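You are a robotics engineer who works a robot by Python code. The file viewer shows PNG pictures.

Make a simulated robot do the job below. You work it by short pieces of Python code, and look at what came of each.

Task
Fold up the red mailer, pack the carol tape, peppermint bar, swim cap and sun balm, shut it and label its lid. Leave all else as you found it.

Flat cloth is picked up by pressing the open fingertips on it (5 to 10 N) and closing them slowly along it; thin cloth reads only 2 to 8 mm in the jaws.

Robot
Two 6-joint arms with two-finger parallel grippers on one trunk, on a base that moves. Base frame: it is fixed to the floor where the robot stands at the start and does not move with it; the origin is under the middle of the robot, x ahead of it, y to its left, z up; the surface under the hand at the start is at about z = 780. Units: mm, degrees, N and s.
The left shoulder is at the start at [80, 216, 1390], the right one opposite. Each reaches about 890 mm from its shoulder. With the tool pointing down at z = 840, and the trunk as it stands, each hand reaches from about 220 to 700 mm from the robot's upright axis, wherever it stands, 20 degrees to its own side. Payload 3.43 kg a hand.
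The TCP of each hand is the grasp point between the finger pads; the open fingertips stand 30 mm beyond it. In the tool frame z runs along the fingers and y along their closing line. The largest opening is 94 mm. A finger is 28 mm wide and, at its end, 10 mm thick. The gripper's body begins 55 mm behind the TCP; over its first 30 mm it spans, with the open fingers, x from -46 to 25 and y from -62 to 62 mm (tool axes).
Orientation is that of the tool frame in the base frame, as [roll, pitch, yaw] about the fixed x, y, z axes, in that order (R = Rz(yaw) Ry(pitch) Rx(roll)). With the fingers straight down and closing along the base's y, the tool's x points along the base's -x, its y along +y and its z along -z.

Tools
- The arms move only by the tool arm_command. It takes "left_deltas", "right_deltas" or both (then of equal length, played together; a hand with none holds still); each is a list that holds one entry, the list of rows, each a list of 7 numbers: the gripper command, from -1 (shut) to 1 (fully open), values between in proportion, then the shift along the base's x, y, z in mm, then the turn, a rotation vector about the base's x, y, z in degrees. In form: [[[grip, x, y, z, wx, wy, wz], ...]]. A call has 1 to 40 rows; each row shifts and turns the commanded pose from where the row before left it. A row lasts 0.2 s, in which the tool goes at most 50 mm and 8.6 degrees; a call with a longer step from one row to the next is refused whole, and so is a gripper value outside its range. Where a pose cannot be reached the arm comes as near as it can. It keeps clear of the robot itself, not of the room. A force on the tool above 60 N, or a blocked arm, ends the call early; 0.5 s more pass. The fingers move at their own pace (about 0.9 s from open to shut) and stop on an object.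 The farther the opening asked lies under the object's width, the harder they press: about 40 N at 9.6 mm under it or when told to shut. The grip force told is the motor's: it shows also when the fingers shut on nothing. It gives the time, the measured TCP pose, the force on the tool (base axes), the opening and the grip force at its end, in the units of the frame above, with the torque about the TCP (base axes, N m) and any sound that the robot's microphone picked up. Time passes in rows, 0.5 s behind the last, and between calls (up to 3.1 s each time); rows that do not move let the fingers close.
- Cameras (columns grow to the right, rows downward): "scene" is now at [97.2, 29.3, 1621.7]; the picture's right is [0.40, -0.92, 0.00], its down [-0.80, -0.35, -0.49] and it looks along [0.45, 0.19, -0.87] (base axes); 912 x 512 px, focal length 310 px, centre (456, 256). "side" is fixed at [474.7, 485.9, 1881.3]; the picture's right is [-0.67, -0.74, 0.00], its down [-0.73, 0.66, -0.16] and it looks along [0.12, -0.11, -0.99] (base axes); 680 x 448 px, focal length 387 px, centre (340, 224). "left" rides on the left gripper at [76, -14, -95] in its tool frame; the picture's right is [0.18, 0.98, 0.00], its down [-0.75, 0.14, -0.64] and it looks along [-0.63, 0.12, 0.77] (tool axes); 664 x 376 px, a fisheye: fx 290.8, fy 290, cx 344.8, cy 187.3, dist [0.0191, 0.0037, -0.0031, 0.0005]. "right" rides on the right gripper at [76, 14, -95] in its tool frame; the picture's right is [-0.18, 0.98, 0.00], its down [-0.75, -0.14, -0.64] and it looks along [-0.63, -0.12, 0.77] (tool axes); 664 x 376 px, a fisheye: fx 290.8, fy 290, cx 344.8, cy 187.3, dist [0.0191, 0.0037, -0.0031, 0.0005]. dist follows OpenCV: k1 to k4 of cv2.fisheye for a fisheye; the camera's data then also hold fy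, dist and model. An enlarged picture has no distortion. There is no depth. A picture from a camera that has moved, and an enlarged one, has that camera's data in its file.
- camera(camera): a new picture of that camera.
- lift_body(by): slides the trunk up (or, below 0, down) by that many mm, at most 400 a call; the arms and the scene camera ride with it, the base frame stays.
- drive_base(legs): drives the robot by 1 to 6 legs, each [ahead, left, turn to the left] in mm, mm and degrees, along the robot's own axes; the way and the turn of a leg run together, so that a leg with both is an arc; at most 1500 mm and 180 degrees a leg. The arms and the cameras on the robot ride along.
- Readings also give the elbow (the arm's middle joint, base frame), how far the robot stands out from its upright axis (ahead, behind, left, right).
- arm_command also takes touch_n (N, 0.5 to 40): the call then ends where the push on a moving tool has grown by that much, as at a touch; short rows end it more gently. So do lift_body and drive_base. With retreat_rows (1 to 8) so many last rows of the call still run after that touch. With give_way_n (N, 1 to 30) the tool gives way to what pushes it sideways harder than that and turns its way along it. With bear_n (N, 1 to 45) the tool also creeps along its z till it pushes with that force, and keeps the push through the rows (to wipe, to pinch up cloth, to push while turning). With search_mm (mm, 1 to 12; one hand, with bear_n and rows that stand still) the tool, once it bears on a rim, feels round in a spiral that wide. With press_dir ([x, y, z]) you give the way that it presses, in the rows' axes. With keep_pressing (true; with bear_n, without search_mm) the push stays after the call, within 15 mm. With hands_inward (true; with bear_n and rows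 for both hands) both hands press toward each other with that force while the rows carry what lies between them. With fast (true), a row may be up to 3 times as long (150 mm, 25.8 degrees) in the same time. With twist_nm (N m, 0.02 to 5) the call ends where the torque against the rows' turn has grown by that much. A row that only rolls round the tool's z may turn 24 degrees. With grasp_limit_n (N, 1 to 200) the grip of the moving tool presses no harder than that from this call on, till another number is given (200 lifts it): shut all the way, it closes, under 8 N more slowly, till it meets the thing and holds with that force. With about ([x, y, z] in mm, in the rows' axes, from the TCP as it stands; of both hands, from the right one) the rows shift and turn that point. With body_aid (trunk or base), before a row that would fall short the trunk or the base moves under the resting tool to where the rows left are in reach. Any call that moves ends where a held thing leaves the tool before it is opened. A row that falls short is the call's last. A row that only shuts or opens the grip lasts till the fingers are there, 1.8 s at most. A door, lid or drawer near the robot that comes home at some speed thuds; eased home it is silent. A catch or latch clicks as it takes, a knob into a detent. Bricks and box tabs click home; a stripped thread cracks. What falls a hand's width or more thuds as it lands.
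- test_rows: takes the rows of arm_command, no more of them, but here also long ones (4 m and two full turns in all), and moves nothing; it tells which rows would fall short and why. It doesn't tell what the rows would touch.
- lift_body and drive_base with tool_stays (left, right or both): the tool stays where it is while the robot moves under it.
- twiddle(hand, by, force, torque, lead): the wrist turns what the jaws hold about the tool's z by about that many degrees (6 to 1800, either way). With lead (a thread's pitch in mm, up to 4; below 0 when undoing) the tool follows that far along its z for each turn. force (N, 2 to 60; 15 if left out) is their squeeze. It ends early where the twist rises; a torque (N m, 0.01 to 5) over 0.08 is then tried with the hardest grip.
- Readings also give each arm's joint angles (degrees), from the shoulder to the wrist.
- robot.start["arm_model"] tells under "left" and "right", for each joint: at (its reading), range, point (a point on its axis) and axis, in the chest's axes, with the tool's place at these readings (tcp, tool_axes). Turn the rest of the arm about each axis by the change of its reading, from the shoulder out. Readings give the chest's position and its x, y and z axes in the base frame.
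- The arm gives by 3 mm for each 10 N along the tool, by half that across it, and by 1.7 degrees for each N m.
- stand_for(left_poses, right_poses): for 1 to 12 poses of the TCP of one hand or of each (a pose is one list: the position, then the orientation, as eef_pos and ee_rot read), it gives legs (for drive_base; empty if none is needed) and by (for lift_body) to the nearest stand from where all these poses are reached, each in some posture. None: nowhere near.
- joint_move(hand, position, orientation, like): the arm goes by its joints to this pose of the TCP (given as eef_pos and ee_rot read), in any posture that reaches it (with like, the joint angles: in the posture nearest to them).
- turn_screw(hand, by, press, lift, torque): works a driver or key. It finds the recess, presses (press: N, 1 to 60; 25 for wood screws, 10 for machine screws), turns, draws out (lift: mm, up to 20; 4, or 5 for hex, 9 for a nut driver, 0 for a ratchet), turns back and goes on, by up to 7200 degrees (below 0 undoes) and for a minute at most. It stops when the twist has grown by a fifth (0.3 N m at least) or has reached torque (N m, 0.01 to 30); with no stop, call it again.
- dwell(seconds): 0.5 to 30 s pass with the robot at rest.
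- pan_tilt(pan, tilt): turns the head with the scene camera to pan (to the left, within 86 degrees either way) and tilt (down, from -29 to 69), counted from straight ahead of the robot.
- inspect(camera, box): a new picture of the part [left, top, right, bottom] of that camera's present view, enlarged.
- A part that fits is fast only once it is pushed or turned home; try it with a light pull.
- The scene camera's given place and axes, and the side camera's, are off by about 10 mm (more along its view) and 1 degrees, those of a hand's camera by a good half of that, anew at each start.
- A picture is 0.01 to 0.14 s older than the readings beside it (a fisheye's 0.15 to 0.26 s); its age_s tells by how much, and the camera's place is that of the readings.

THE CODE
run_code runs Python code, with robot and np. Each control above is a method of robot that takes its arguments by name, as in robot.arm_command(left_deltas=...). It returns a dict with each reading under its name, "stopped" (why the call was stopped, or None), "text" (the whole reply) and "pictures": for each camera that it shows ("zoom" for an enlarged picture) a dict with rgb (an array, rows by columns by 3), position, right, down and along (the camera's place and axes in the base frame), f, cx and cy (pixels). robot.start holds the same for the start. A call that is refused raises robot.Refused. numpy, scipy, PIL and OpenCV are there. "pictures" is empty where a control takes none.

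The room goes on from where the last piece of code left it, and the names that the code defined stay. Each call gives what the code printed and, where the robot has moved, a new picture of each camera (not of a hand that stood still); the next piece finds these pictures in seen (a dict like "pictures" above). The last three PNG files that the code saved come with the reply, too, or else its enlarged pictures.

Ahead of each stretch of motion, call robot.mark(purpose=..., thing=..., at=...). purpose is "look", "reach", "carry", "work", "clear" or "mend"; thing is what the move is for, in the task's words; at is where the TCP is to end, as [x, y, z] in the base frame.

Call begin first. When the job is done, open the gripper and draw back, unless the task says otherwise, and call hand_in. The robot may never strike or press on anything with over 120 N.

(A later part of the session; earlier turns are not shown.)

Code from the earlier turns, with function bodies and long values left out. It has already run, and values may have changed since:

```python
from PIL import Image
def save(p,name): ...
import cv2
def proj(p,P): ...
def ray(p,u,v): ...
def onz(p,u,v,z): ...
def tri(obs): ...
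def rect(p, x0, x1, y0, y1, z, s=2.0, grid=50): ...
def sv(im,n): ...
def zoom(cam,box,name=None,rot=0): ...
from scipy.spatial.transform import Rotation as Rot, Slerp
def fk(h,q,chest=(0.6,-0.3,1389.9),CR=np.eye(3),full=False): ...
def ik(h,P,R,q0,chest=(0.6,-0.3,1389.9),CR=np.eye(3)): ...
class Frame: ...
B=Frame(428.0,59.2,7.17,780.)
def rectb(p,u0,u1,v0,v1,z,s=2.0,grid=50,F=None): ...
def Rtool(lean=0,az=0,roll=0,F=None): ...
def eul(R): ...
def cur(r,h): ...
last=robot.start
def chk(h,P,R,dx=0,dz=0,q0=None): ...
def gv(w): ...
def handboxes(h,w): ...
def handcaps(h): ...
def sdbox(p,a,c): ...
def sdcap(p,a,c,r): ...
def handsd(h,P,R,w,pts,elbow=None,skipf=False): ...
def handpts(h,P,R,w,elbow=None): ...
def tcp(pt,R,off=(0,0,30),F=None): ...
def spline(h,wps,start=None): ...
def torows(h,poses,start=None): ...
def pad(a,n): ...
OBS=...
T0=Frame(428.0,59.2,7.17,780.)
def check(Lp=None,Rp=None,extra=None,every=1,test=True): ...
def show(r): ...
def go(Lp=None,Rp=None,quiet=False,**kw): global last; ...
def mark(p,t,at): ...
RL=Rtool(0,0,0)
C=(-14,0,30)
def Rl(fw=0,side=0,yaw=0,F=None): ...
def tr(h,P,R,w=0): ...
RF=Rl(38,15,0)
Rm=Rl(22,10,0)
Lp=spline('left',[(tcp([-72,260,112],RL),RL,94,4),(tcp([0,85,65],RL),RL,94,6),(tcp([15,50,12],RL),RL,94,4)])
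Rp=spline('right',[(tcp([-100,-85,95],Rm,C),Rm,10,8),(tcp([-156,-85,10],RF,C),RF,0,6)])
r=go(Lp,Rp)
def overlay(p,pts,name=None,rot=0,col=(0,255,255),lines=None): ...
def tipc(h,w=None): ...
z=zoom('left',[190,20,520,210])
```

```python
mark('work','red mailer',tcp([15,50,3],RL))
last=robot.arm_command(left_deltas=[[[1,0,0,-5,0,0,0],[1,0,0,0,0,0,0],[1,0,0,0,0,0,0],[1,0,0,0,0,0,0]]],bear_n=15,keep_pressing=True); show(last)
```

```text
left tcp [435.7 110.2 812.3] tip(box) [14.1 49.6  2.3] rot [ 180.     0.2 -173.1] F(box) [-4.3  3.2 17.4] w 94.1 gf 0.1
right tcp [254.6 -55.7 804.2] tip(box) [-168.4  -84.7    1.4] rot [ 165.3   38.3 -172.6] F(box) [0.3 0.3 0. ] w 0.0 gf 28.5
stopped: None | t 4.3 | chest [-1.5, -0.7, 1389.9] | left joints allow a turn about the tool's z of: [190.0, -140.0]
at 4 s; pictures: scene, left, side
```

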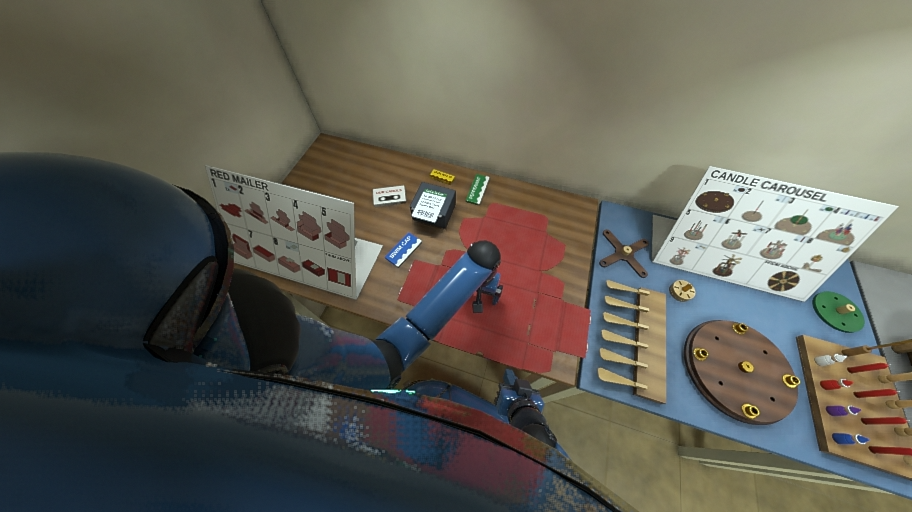

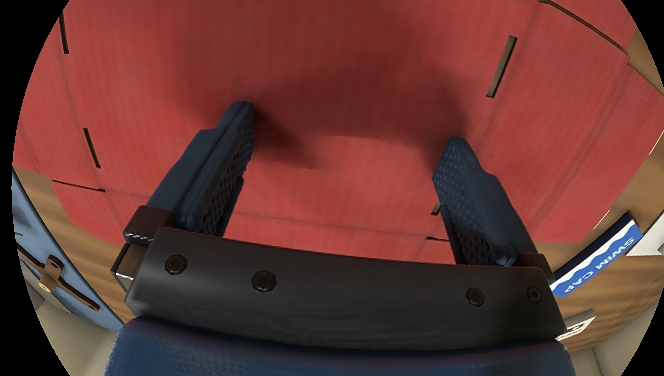

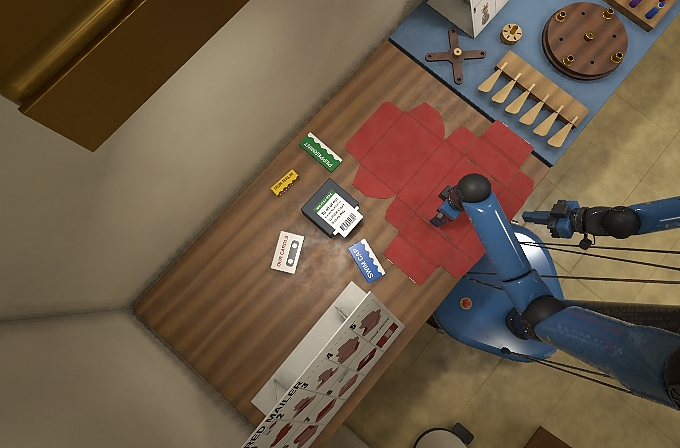

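```python
def fw(a,r,v=-85): return [-76-r*np.cos(np.radians(a)),v,1.5+r*np.sin(np.radians(a))]
pts=[[-155,-85,2],[-150,-85,-6],[-146,-85,-7.5],[-145.2,-85,-6.5],[-145.2,-85,-2],[-145,-85,4],fw(8,68),fw(16,65),fw(26,61),fw(38,58)]
Rp=[(tcp(p,RF,C),RF,0) for p in pts]
mark('work','red mailer',Rp[-1][0])
r=go(None,Rp)
z=zoom('side',[440,150,560,290],'a.png')
```

```text
left tcp [437.2 109.8 812.8] tip(box) [15.6 49.1  2.8] rot [ 179.9    0.3 -172.8] F(box) [-0.4 -1.1 13.1] w 93.9 gf 0.0
right tcp [290.9 -53.9 832.3] tip(box) [-132.4  -87.3   29.4] rot [ 164.9   37.8 -172.9] F(box) [-0.8  0.3 -0.2] w 0.0 gf 28.7
stopped: None | t 6.8 | chest [-1.2, -1.2, 1389.8] | right joints allow a turn about the tool's z of: [130.0, -210.0]
at 7 s; pictures: scene, right, side, a.png
```

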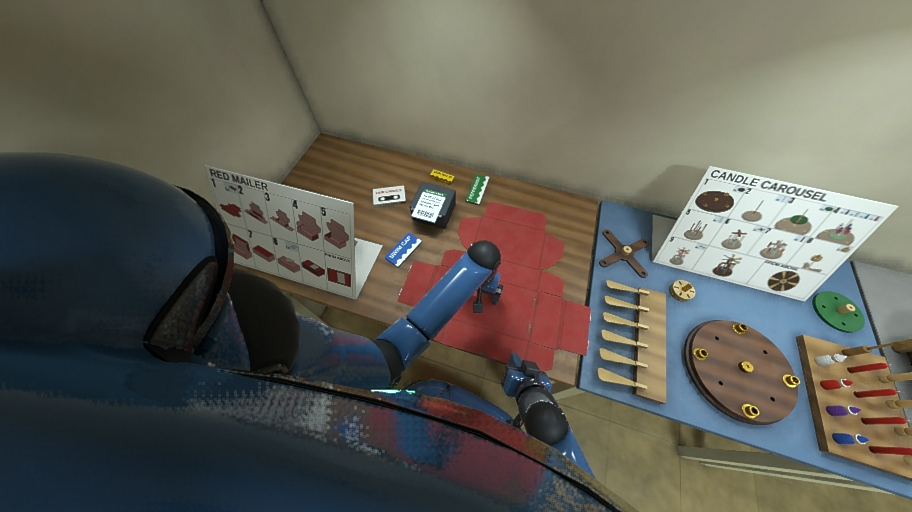

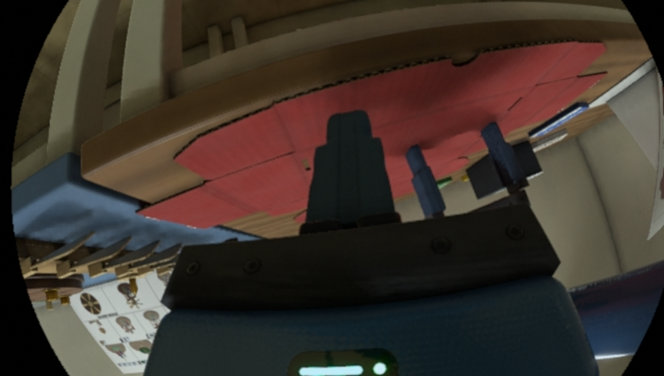

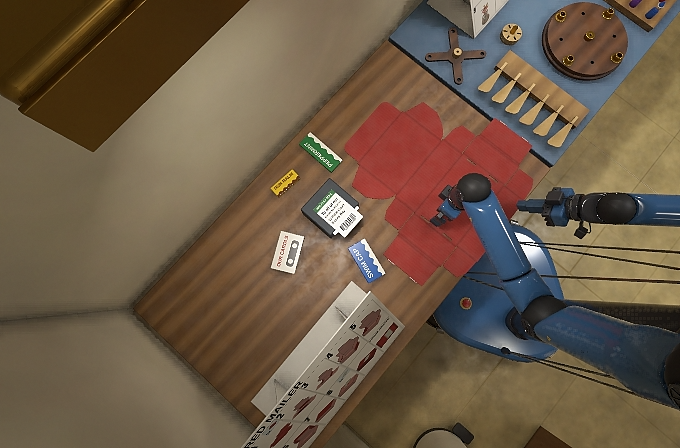

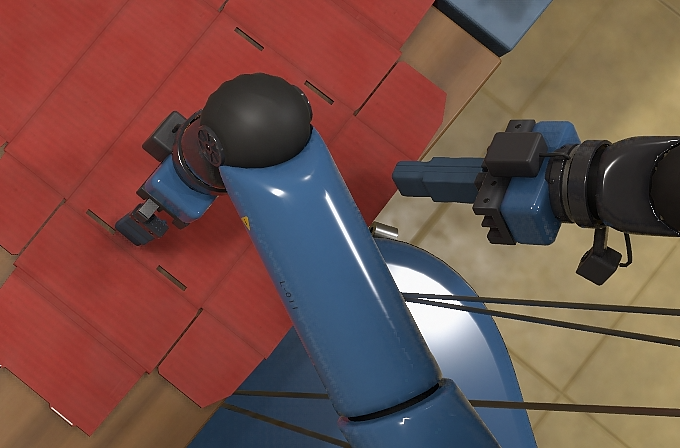

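```python
Zs=zoom('side',[375,110,560,290])
sv(rectb(Zs,-180,200,-300,300,2.5,2.0,F=T0),'a.png')
z=zoom('right',[170,60,420,200],'b.png',180)
z=zoom('right',[400,20,630,130],'c.png',180)
```

```text
at 7 s; pictures: a.png, b.png, c.png
```

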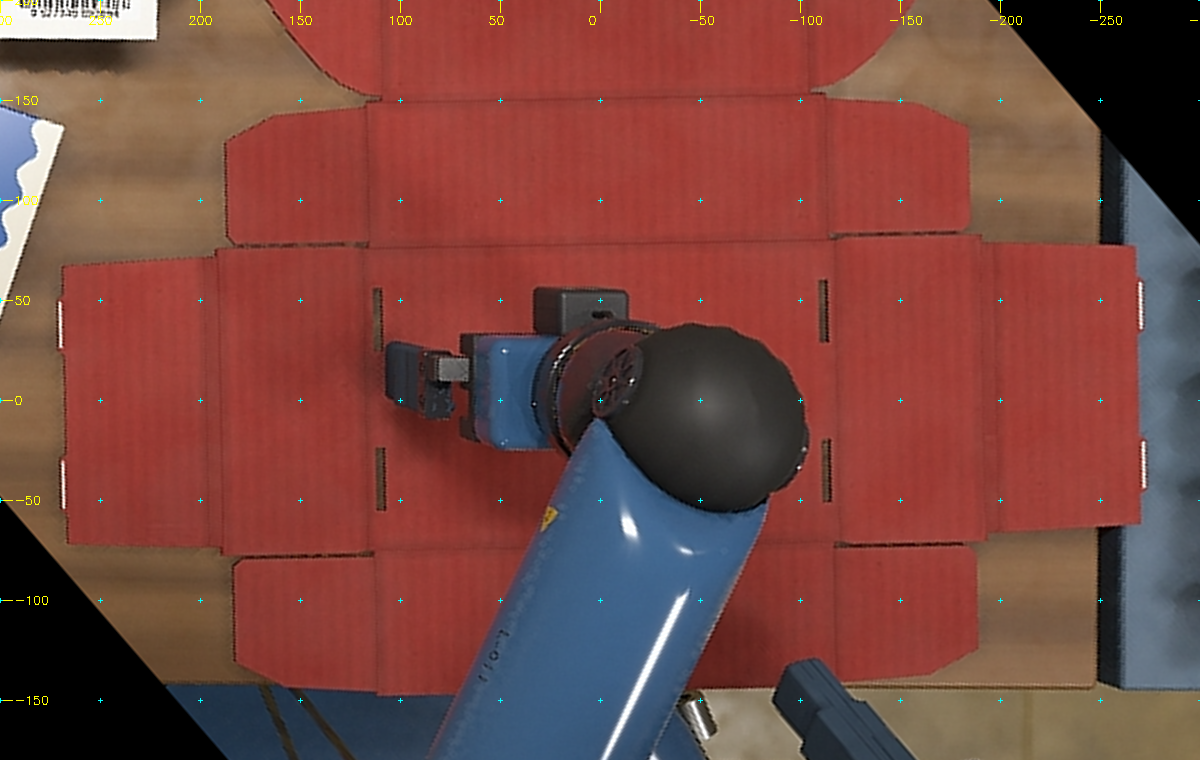

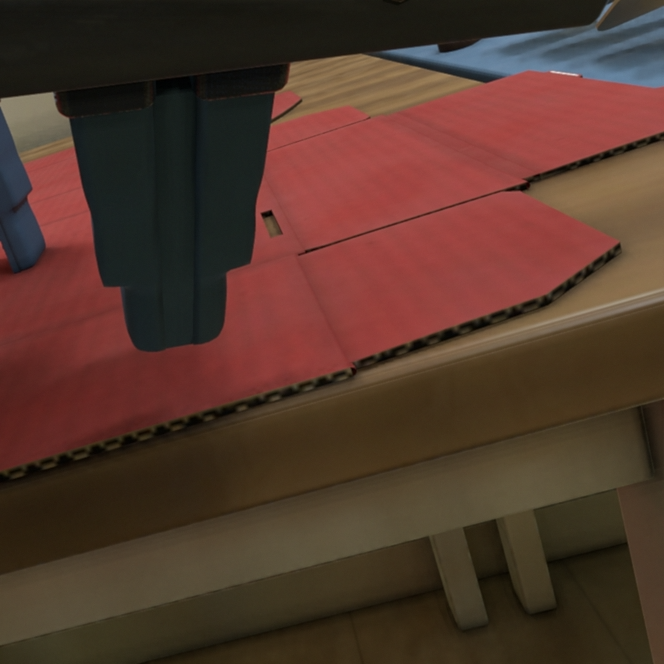

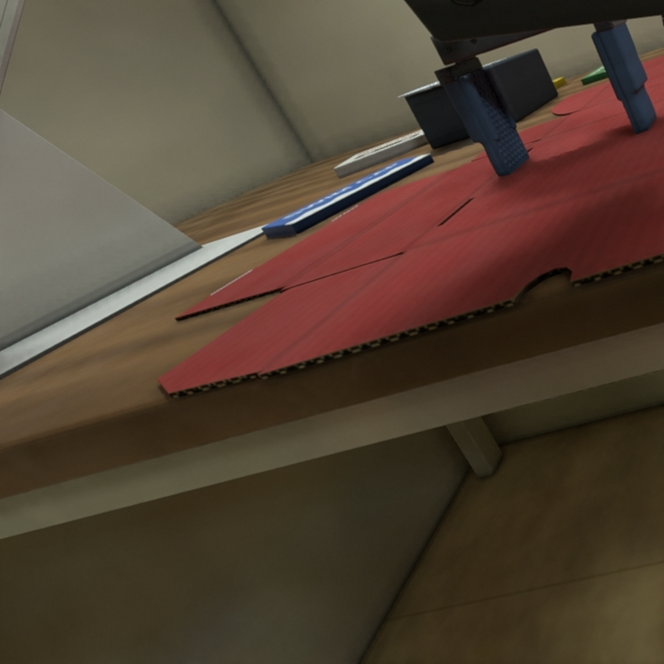

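```python
print(last['text'])
z=zoom('right',[395,110,530,230],'b.png',180)
```

```text
t: 6.8
left_eef_pos: [437.2, 109.8, 812.8]
left_ee_rot: [179.9, 0.3, -172.8]
left_ft_force: [-0.3, -1.1, 13.1]
left_still pressing with: 15
left_wrist_torque: [0.03, 0.16, 0.06]
left_grip_width: 93.9
left_grip_force: 0.0
left_joint angles: [-16.6, 2.6, 0.0, 91.8, -0.1, -94.2, 23.7]
left_elbow: [130.8, 200.0, 1030.1]
right_eef_pos: [290.9, -53.9, 832.3]
right_ee_rot: [164.9, 37.8, -172.9]
right_ft_force: [-0.8, 0.2, -0.2]
right_wrist_torque: [0.0, 0.0, -0.01]
right_grip_width: 0.0
right_grip_force: 28.7
right_joint angles: [-43.9, -34.2, 0.0, 116.3, -12.2, -43.2, 37.6]
right_elbow: [-47.4, -337.1, 1071.1]
right joints allow a turn about the tool's z of: [130.0, -210.0]
trunk travel left (down, up): [-722.0, 118.0]
robot x, y, heading: [-1.6, -0.7, -0.2]
stands out: [485.0, 332.0, 304.0, 412.0]
chest position: [-1.2, -1.2, 1389.8]
chest axes: [[1.0, -0.0001, 0.001], [0.0001, 1.0, 0.0005], [-0.001, -0.0005, 1.0]]
head pan, tilt: [23.6, 60.9]
at 7 s; pictures: b.png
```

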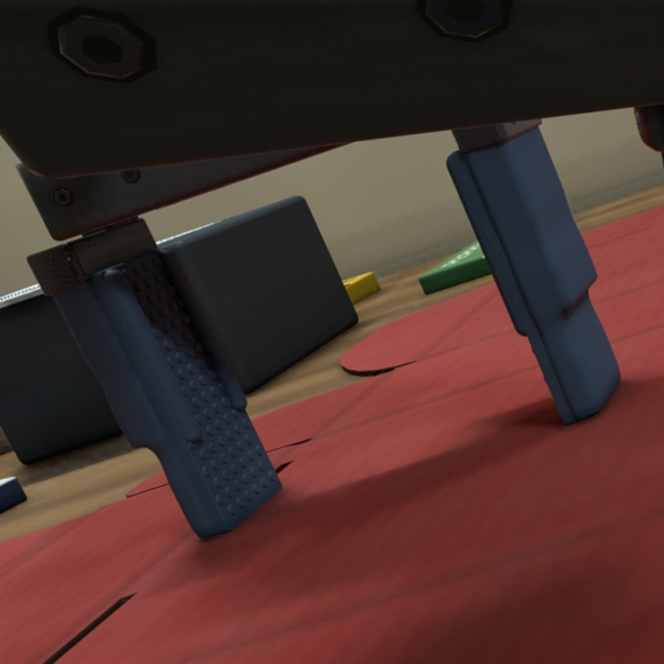

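```python
d=T0.R@[-20,0,0]
mark('mend','red mailer',cur(last,'left')[0]+d)
rows=[[1]+list(d*f)+[0,0,0] for f in (.15,.35,.35,.15,0,0)]
last=robot.arm_command(left_deltas=[rows],bear_n=14,keep_pressing=True); show(last); print(last['left_wrist_torque'])
Zs=zoom('side',[375,110,560,290])
sv(rectb(Zs,-200,200,-300,300,2.5,2.0,F=T0),'a.png')
for f_,side,yaw in ((50,25,0),(50,35,0),(55,30,0),(45,25,0)):
    R=Rl(f_,side,yaw); print(f_,side,yaw,tr('right',tcp([-175,-70,-18],R,C),R))
```

```text
left tcp [419.8 106.7 813.6] tip(box) [-1.8 48.2  3.6] rot [ 179.9    0.7 -172.9] F(box) [ 5.   1.7 13.5] w 93.9 gf 0.0
right tcp [291.1 -53.9 831.8] tip(box) [-132.2  -87.3   28.9] rot [ 164.9   37.7 -172.9] F(box) [0.  0.3 0.7] w 0.0 gf 28.5
stopped: None | t 8.1 | chest [-1.1, 0.6, 1390.2] | left joints allow a turn about the tool's z of: [190.0, -140.0]
[0.06, -0.01, -0.03]
50 25 0 right hand would fall short: row 1 (row 1: the arm would meet the robot's body; short by 13.0 mm and 2.0 degrees; no clear posture reaches the last pose from here; it does with the base -71.0 mm ahead and 71.0 to the left; it does with the tool turned by [2.0,
50 35 0 right hand would fall short: row 1 (row 1: the arm can't take that pose from this posture; short by 15.0 mm and 4.0 degrees; another posture of the arm reaches the last pose; with body_aid the robot looks for a place from which the rows are in reach)
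55 30 0 right hand would fall short: row 1 (row 1: the arm would meet the robot's body; short by 9.0 mm and 2.0 degrees; no clear posture reaches the last pose from here; it does with the base 71.0 mm ahead and 71.0 to the left; it does with the tool turned by [-8.0, 
45 25 0 right hand would fall short: row 1 (row 1: the arm would meet the robot's body; short by 10.0 mm and 2.0 degrees; no clear posture reaches the last pose from here; it does with the base -71.0 mm ahead and 71.0 to the left; it does with the tool turned by [-6.0
at 8 s; pictures: scene, left, side, a.png
```

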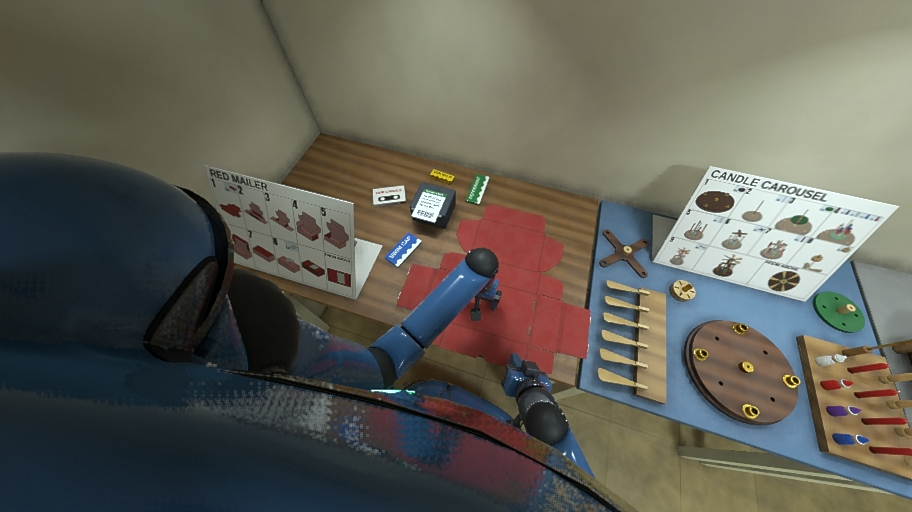

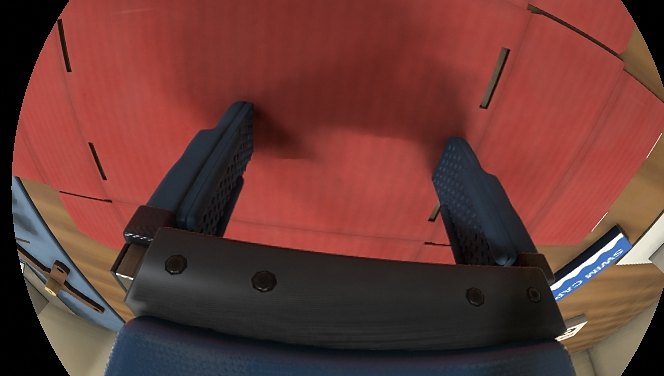

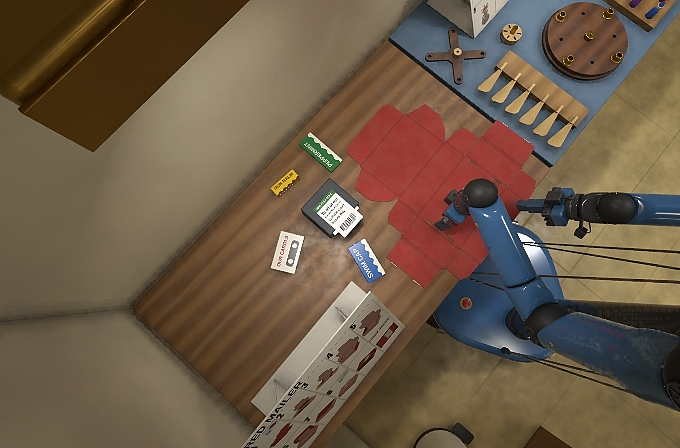

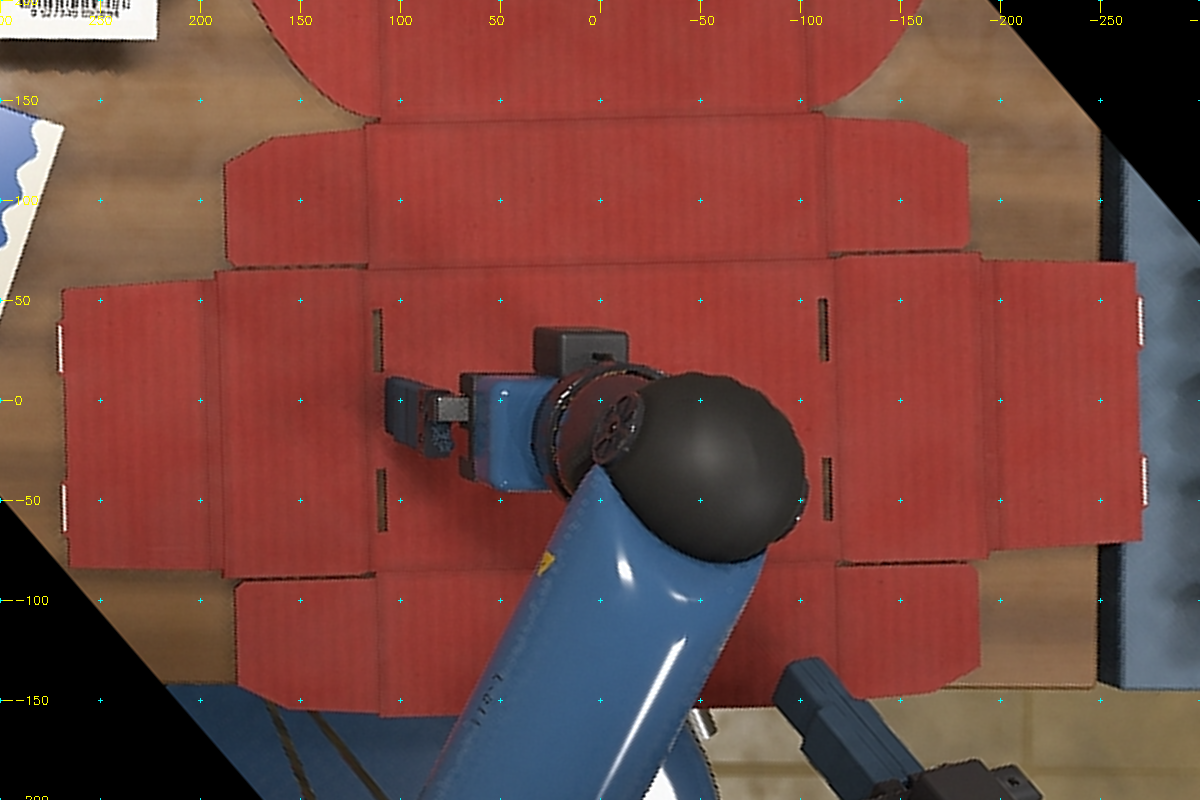

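```python
def fitframe(pairs,F):
    # pairs: (box uv, T0 uv)
    A=np.array([p[0] for p in pairs],float); Q=np.array([T0.w([p[1][0],p[1][1],0])[:2] for p in pairs])
    a=A-A.mean(0); q=Q-Q.mean(0); th=np.arctan2((a[:,0]*q[:,1]-a[:,1]*q[:,0]).sum(),(a*q).sum())
    Rm=np.array([[np.cos(th),-np.sin(th)],[np.sin(th),np.cos(th)]]); o=Q.mean(0)-Rm@A.mean(0)
    F.set(o[0],o[1],np.degrees(th)); print('frame',o,round(F.yaw,2),'in T0',T0.b(F.o),'res',np.abs(A@Rm.T+o-Q).max().round(1))
def px(u,v,u1=200,v1=300,s=2.): return (u1-v/s,v1-u/s)
fitframe([((40,111.5),px(377.5,340.5)),((-40,111.5),px(382,500)),((40,-111.5),px(823.5,329.5)),((-40,-111.5),px(827.5,489))],B)
print(B.b(T0.w([-143.5,-85,0])))
for f_,side,yaw,v in ((38,15,0,-85),(40,20,0,-85),(45,25,0,-95),(42,30,0,-85),(45,30,0,-85),(45,10,25,-85),(50,0,40,-85),(55,0,45,-85),(50,0,40,-60),(60,0,50,-60)):
    R=Rl(f_,side,yaw); print(f_,side,yaw,v,tr('right',tcp([-156,v,-12],R,C),R)[:130])
```

```text
frame [420.8  57. ] 8.6 in T0 [-7.4 -1.3  0. ] res 0.2
[-138.2  -80.3    0. ]
38 15 0 -85 every row is in reach
40 20 0 -85 every row is in reach
45 25 0 -95 every row is in reach
42 30 0 -85 every row is in reach
45 30 0 -85 every row is in reach
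45 10 25 -85 every row is in reach
50 0 40 -85 every row is in reach
55 0 45 -85 every row is in reach
50 0 40 -60 every row is in reach
60 0 50 -60 every row is in reach
at 8 s; pictures: scene, side
```

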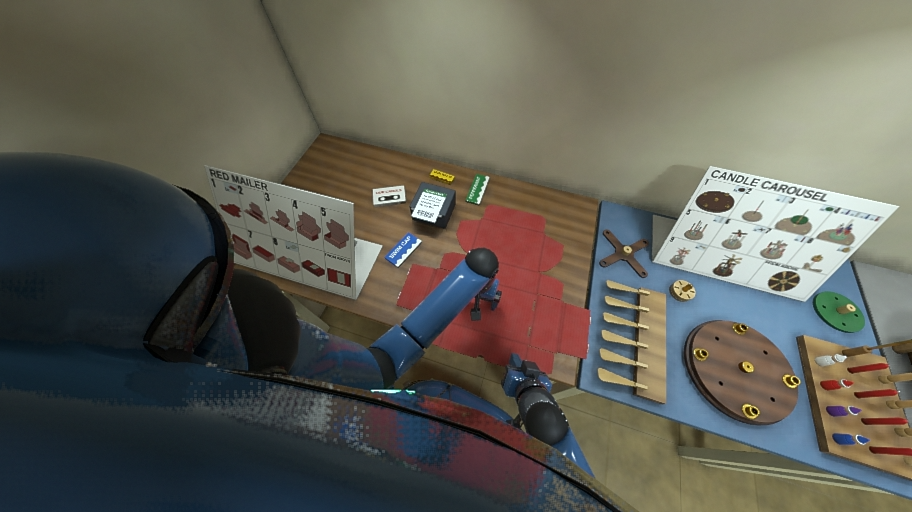

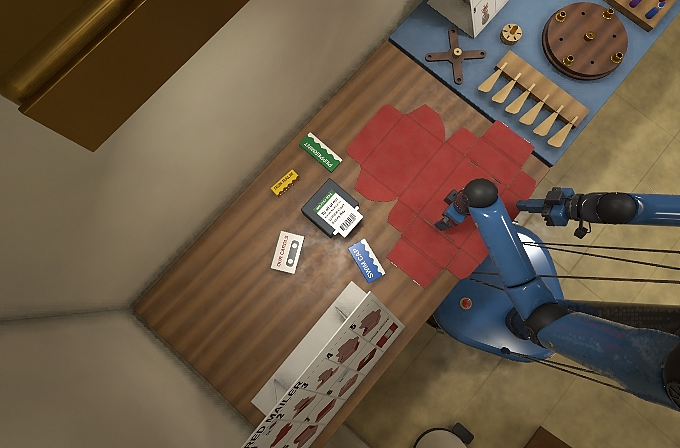

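```python
RF=Rl(45,25,0); C2=(-14,-8,30)
Rp=spline('right',[(tcp([-156,-85,22],RF,C2),RF,0,3),(tcp([-157,-85,-8],RF,C2),RF,0,2)])
pts=[[-150,-85,-13],[-142,-85,-13],[-140.7,-85,-10],[-140.7,-85,-6],[-140.7,-85,-2],[-140.5,-85,2]]
Rp+=[(tcp(p,RF,C2),RF,0) for p in pts]; Rp+=[Rp[-1]]*2
check(None,Rp)
mark('work','red mailer',Rp[-1][0])
last=robot.arm_command(left_deltas=[[[1,0,0,0,0,0,0]]*2],bear_n=30,keep_pressing=True)
r=go(None,Rp); print(r['text'])
z=zoom('right',[230,60,480,200],'b.png',180)
```

```text
right n 13 ikerr 0.0 qmin [-44.3 -41.2   0.  101.7  -9.  -35.6   6.4] qmax [-37.  -36.7   0.  115.1  13.8 -14.2  33.8] dq 10.8 step 21.4 4.4
   {'table': (2, 7)}
   hands apart 111 at 0
    every row is in reach
left tcp [419.8 106.7 813.4] tip(box) [ 6.7 49.4  3.4] rot [ 179.9    0.6 -172.9] F(box) [ 2.5  1.4 30.1] w 93.9 gf 0.1
right tcp [263.3 -58.3 793. ] tip(box) [-153.8  -77.8   -6.2] rot [ 155.    45.  -171.4] F(box) [-2.1  1.3 -1.7] w 0.0 gf 28.1
stopped: None | t 11.4 | chest [-2.5, 0.0, 1390.2] | right joints allow a turn about the tool's z of: [160.0, -180.0]
t: 11.4
left_eef_pos: [419.8, 106.7, 813.4]
left_ee_rot: [179.9, 0.6, -172.9]
left_ft_force: [2.3, 1.8, 30.1]
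left_mean force: [1.86, 2.88, 29.95]
left_still pressing with: 30
left_wrist_torque: [0.08, 0.24, -0.01]
left_grip_width: 93.9
left_grip_force: 0.1
left_joint angles: [-17.7, 0.0, 0.0, 94.7, -0.2, -94.3, 24.8]
left_elbow: [114.3, 204.0, 1028.6]
right_eef_pos: [263.3, -58.3, 793.0]
right_ee_rot: [155.0, 45.0, -171.4]
right_ft_force: [-2.3, 1.0, -1.7]
right_mean force: [-1.75, -0.39, -2.2]
right_wrist_torque: [0.0, 0.04, 0.03]
right_grip_width: 0.0
right_grip_force: 28.1
right_joint angles: [-36.7, -37.8, 0.0, 105.0, 13.9, -17.9, 6.2]
right_elbow: [-75.7, -331.7, 1082.5]
right joints allow a turn about the tool's z of: [160.0, -180.0]
trunk travel left (down, up): [-722.0, 118.0]
robot x, y, heading: [-1.6, -0.7, -0.2]
stands out: [467.0, 332.0, 304.0, 407.0]
chest position: [-2.5, 0.0, 1390.2]
chest axes: [[1.0, 0.0, 0.0021], [0.0, 1.0, 0.0002], [-0.0021, -0.0002, 1.0]]
head pan, tilt: [23.6, 60.9]
at 11 s; pictures: scene, right, side, b.png
```

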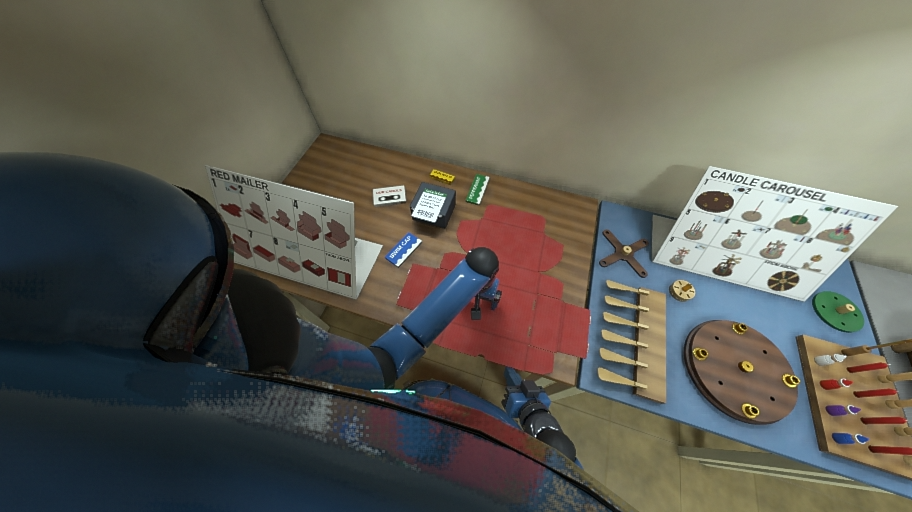

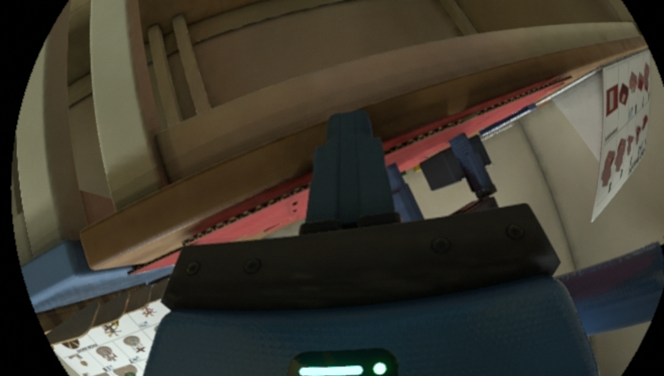

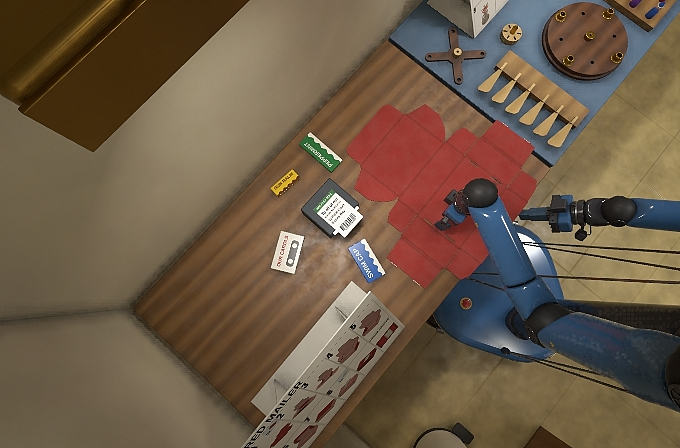

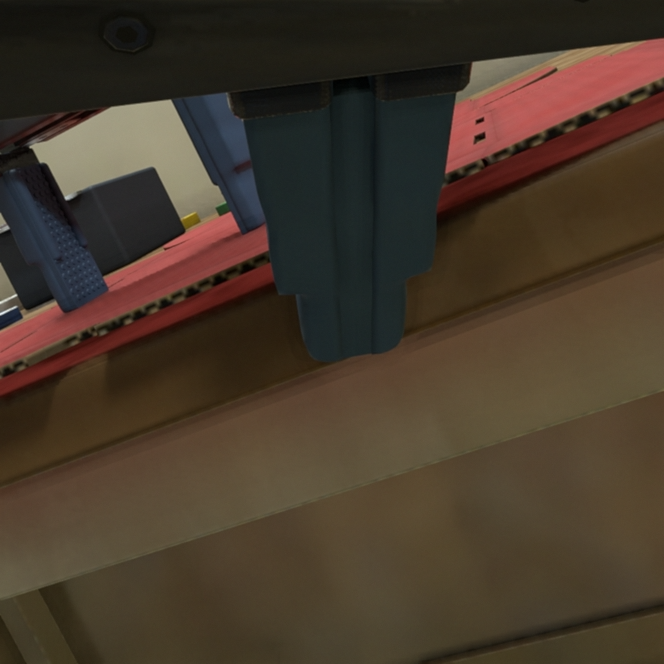

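```python
pts=[fw(4,64.3),fw(9,63),fw(16,61),fw(25,59),fw(35,57),fw(45,57)]
Rp=[(tcp(p,RF,C2),RF,0) for p in pts]; Rp+=[Rp[-1]]*2
mark('work','red mailer',tcp(fw(90,57),RF,C2))
r=go(None,Rp); print(np.array(r['right_mean force'])@B.R)
z=zoom('right',[100,40,600,280],'a.png',180)
if r['right_mean force'][2]<-0.5 and not r['stopped']:
    Rp=[(tcp(fw(a,57),RF,C2),RF,0) for a in (54,66,78,88)]; Rp+=[Rp[-1]]*2
    r=go(None,Rp); print(np.array(r['right_mean force'])@B.R)
z=zoom('side',[420,130,560,290],'b.png')
```

```text
left tcp [420.  106.6 813.4] tip(box) [ 6.9 49.2  3.4] rot [-180.     0.6 -172.9] F(box) [ 3.4  2.5 28.9] w 93.9 gf 0.1
right tcp [287.4 -55.1 833.2] tip(box) [-129.6  -78.2   33.9] rot [ 155.1   44.8 -171.2] F(box) [-4.3 -1.  -2.3] w 0.0 gf 28.8
stopped: None | t 13.1 | chest [-2.5, -0.2, 1390.2] | right joints allow a turn about the tool's z of: [170.0, -170.0]
[-3.8 -0.3 -2.4]
left tcp [420.  106.6 813.4] tip(box) [ 6.9 49.2  3.4] rot [-180.     0.6 -172.9] F(box) [ 2.8  2.  28.9] w 93.8 gf 0.1
right tcp [327.9 -50.  850.9] tip(box) [-88.5 -79.4  51.7] rot [ 155.    45.1 -171.9] F(box) [-3.1 -1.3 -1.4] w 0.0 gf 28.9
stopped: None | t 14.4 | chest [-2.5, -0.3, 1390.2] | right joints allow a turn about the tool's z of: [180.0, -160.0]
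[-4.1 -2.  -1.2]
at 14 s; pictures: scene, right, side, a.png, b.png
```

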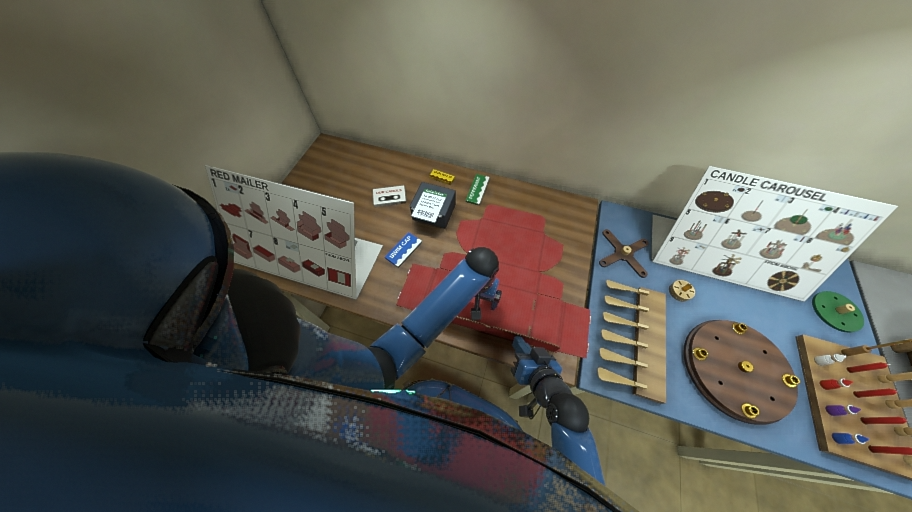

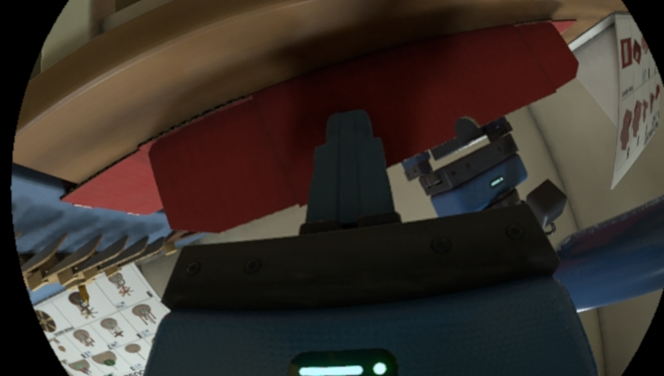

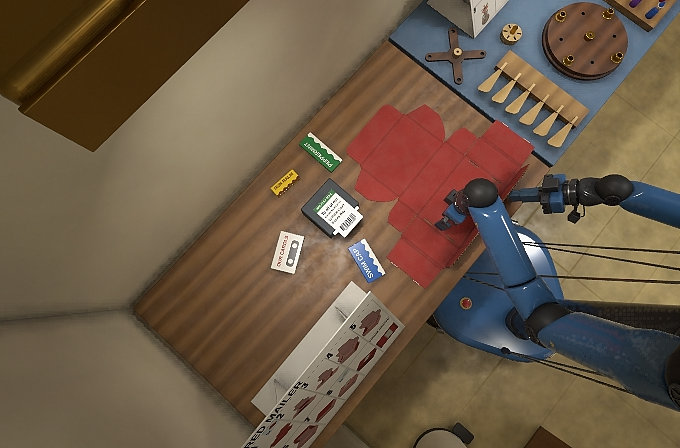

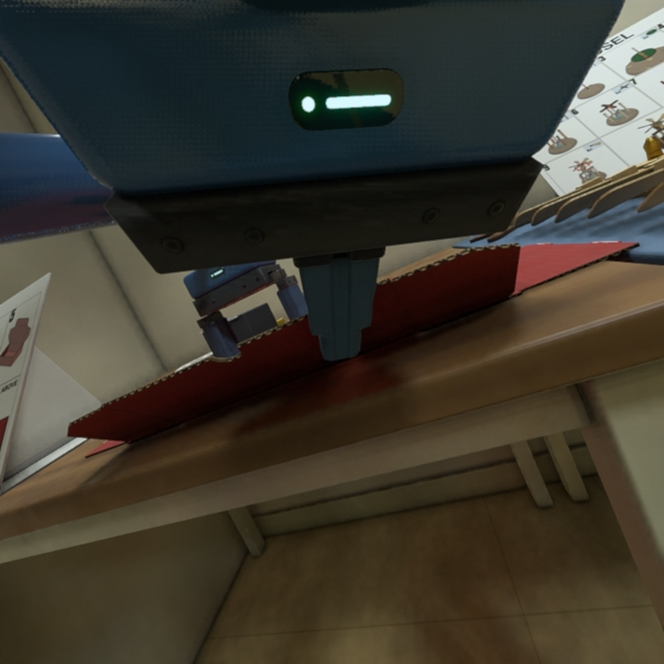

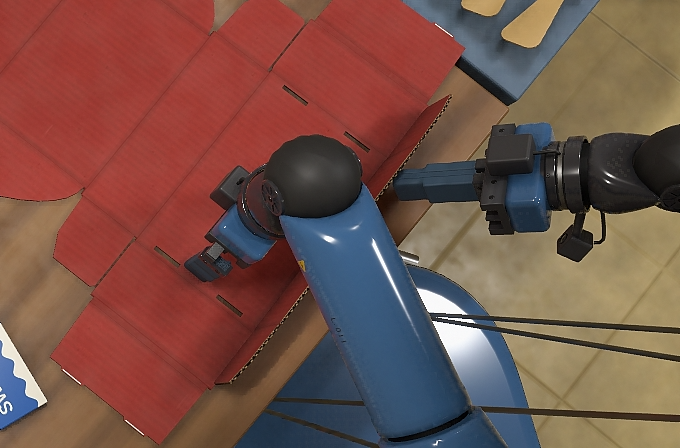

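```python
def mirror(P): return [(u,-v) for u,v in P]
# panels: name:(parent, hinge point uv, hinge axis (so + folds up/in), polygon)
PAN={'base':(None,None,None,[(-75.5,-118),(75.5,-118),(75.5,118),(-75.5,118)]),
 'front':('base',(-76,0),(0,1,0),[(-76,-115),(-76,115),(-148,115),(-148,-115)]),
 'back':('base',(75.5,0),(0,-1,0),[(75.5,-115),(75.5,115),(148.5,115),(148.5,-115)]),
 'lid':('back',(148.5,0),(0,-1,0),[(148.5,-107),(148.5,107),(295.5,107),(295.5,-107)]),
 'flap':('lid',(295.5,0),(0,-1,0),[(295.5,-102.5),(295.5,102.5),(344,102.5),(357,96),(362,84),(362,-84),(357,-96),(344,-102.5)])}
for s,n in ((1,'L'),(-1,'R')):
    m=(lambda P:P) if s==1 else mirror
    PAN['fe'+n]=('front',(0,115*s),(s,0,0),m([(-79,115),(-79,182),(-83,186),(-130,186),(-143,162),(-146.5,115)]))
    PAN['be'+n]=('back',(0,115*s),(s,0,0),m([(79,115),(79,182),(83,186),(130,186),(143,162),(146,115)]))
    PAN['wing'+n]=('lid',(0,107*s),(s,0,0),m([(151,107),(154,120),(163,134),(185,153),(214,170.5),(266,170.5),(289,107)]))
    PAN['out'+n]=('base',(0,118*s),(s,0,0),m([(-76.5,118),(76.5,118),(76.5,191),(-76.5,191)]))
    PAN['strip'+n]=('out'+n,(0,191*s),(s,0,0),m([(-73,191),(73,191),(73,198),(-73,198)]))
    PAN['in'+n]=('strip'+n,(0,198*s),(s,0,0),m([(-72.5,198),(72.5,198),(69.5,268.5),(-69.5,268.5)]))
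ANG={k:0. for k in PAN}
def ptf(k,A=None):
    A=A or ANG; par,hp,ax,_=PAN[k]
    if par is None: return np.eye(3),np.zeros(3)
    R,t=ptf(par,A); p=np.array([hp[0],hp[1],1.5]); Ri=Rot.from_rotvec(np.array(ax,float)*np.radians(A[k])).as_matrix()
    return R@Ri,R@(p-Ri@p)+t
def ppt(k,u,v,z=1.5,A=None):
    R,t=ptf(k,A); return R@np.array([u,v,z],float)+t
def boxlines(A=None,only=None):
    L=[]
    for k in (only or PAN):
        P=[B.w(ppt(k,u,v,1.5,A)) for u,v in PAN[k][3]]; L+=list(zip(P,P[1:]+P[:1]))
    return L
from matplotlib.path import Path as MP
_PP={}
for k in PAN:
    P=np.array(PAN[k][3],float); g=np.stack(np.meshgrid(np.arange(P[:,0].min(),P[:,0].max(),9),np.arange(P[:,1].min(),P[:,1].max(),9)),-1).reshape(-1,2)
    e=np.vstack([np.linspace(a,b,int(np.linalg.norm(a-b)/5)+2) for a,b in zip(P,np.roll(P,-1,0))]); g=np.vstack([g[MP(P).contains_points(g)],e]); _PP[k]=np.c_[g,np.full(len(g),1.5)]
def boxpts(A=None,skip=('base',)):
    o={}
    for k in PAN:
        if k in skip: continue
        R,t=ptf(k,A); o[k]=B.w(_PP[k]@R.T+t)
    return o
Rp=[(tcp(fw(a,57),RF,C2),RF,0) for a in (97,105,108)]; Rp+=[Rp[-1]]
Rp+=[(tcp(p,RF,C2),RF,0) for p in (fw(100,58),[-82,-90,62],[-100,-100,66])]
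mark('work','red mailer',Rp[2][0])
r=go(None,Rp)
ANG['front']=90
z=zoom('side',[420,130,560,290]); overlay(z,[],'a.png',lines=boxlines()); Za=z
z=zoom('scene',[400,280,600,400]); overlay(z,[],'b.png',lines=boxlines()); Zb=z
```

```text
Traceback (most recent call last):
  File "code23", line 30, in <module>
    from matplotlib.path import Path as MP
ModuleNotFoundError: No module named 'matplotlib'
at 14 s; pictures: none, as the robot has not moved
```

```python
_PP={}
for k in PAN:
    P=np.array(PAN[k][3],float); g=np.stack(np.meshgrid(np.arange(P[:,0].min(),P[:,0].max(),9),np.arange(P[:,1].min(),P[:,1].max(),9)),-1).reshape(-1,2)
    ins=np.array([cv2.pointPolygonTest(P.astype(np.float32),(float(a),float(b)),False)>0 for a,b in g])
    e=np.vstack([np.linspace(a,b,int(np.linalg.norm(a-b)/5)+2) for a,b in zip(P,np.roll(P,-1,0))]); g=np.vstack([g[ins],e]); _PP[k]=np.c_[g,np.full(len(g),1.5)]
def boxpts(A=None,skip=('base',)):
    o={}
    for k in PAN:
        if k in skip: continue
        R,t=ptf(k,A); o[k]=B.w(_PP[k]@R.T+t)
    return o
Rp=[(tcp(fw(a,57),RF,C2),RF,0) for a in (97,105,108)]; Rp+=[Rp[-1]]
Rp+=[(tcp(p,RF,C2),RF,0) for p in (fw(100,58),[-82,-90,62],[-100,-100,66])]
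mark('work','red mailer',Rp[2][0])
r=go(None,Rp)
ANG['front']=90
z=zoom('side',[420,130,560,290]); overlay(z,[],'a.png',lines=boxlines()); Za=z
z=zoom('right',[20,0,640,300]); overlay(z,[],'b.png',180,lines=boxlines()); Zb=z
```

```text
left tcp [420.  106.6 813.4] tip(box) [ 6.9 49.2  3.4] rot [-180.     0.6 -172.9] F(box) [ 2.6  2.  29.6] w 93.8 gf 0.1
right tcp [304.6 -64.8 858.3] tip(box) [-113.9  -90.3   59.2] rot [ 154.9   45.2 -171.3] F(box) [-2.   0.4  0.9] w 0.0 gf 28.0
stopped: None | t 16.2 | chest [-2.6, -0.2, 1390.2] | right joints allow a turn about the tool's z of: [180.0, -160.0]
at 16 s; pictures: scene, right, side, a.png, b.png
```

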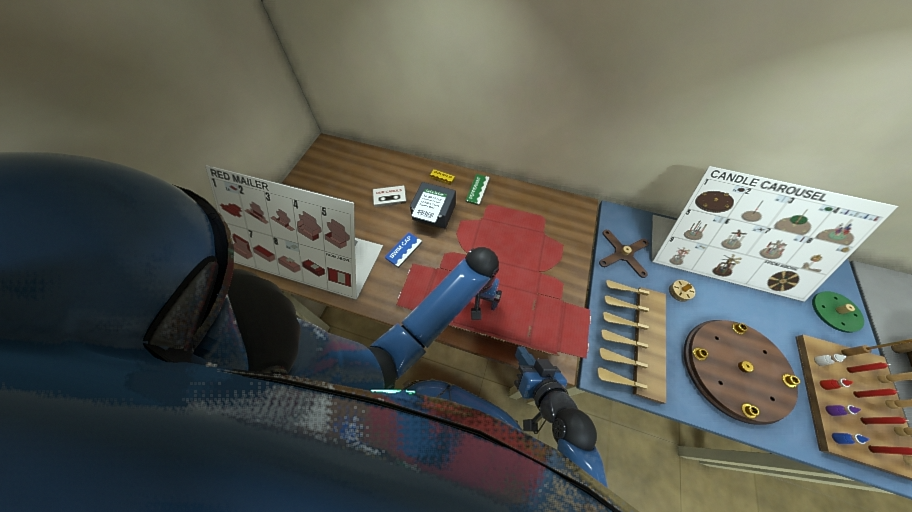

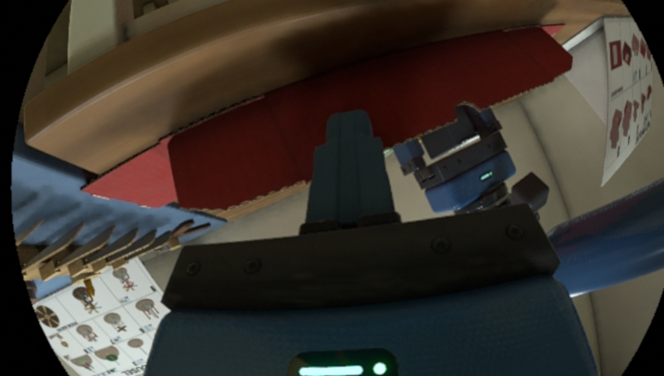

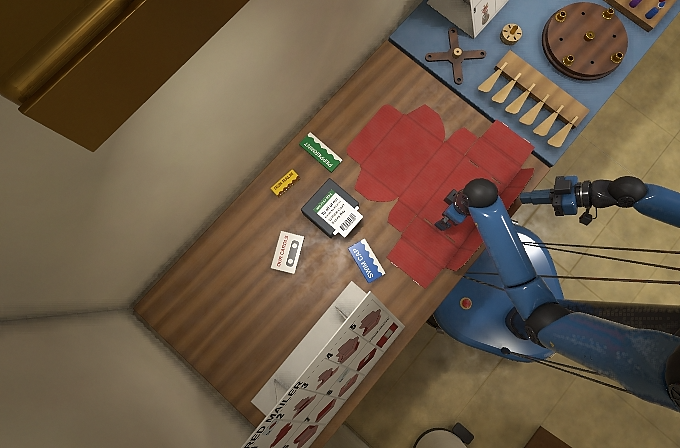

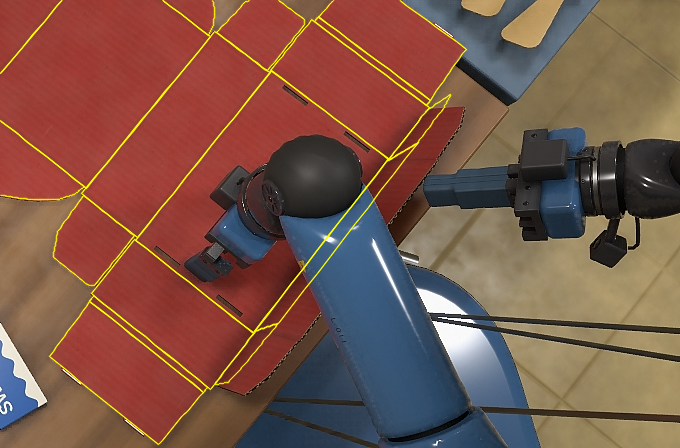

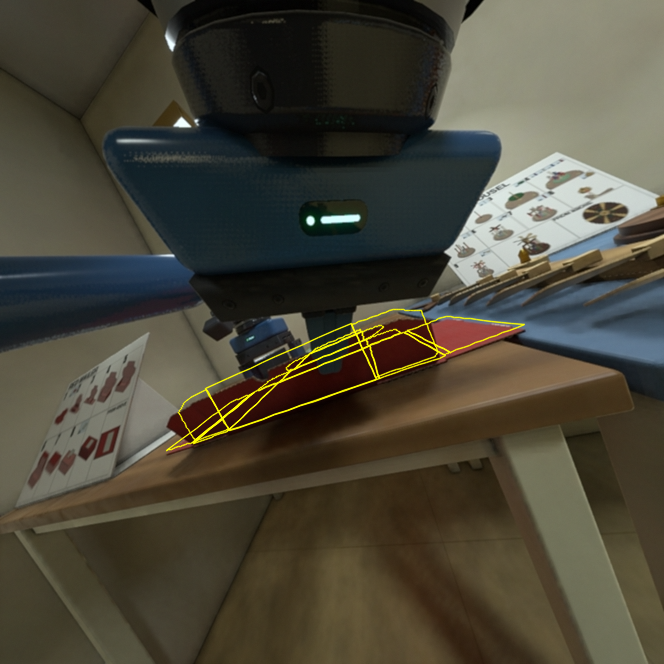

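```python
r=robot.dwell(seconds=1.0); last=r
print(np.array(r['right_mean force'])@B.R if 'right_mean force' in r else r['text'], r['right_wrist_torque'])
def fitang(k,obs,rng=np.arange(-20,200,.5)):
    # obs: (pic, (u,v) flat, pixel)
    best=[]
    for a in rng:
        A=dict(ANG);A[k]=a
        best.append(sum(np.sum((proj(p,B.w(ppt(kk,uv[0],uv[1],1.5,A)))-q)**2) for p,kk,uv,q in obs))
    i=int(np.argmin(best)); return rng[i],np.sqrt(best[i]/len(obs)).round(1)
print(fitang('front',[(Za,'feR',(-130,-186),(465,107)),(Za,'feL',(-143,162),(247,395))]))
z=zoom('side',[490,160,550,225],'a.png')
```

```text
[-1.2 -0.2  0.2] [-0.02, 0.0, 0.0]
(np.float64(69.5), np.float64(17.9))
at 17 s; pictures: scene, side, a.png
```

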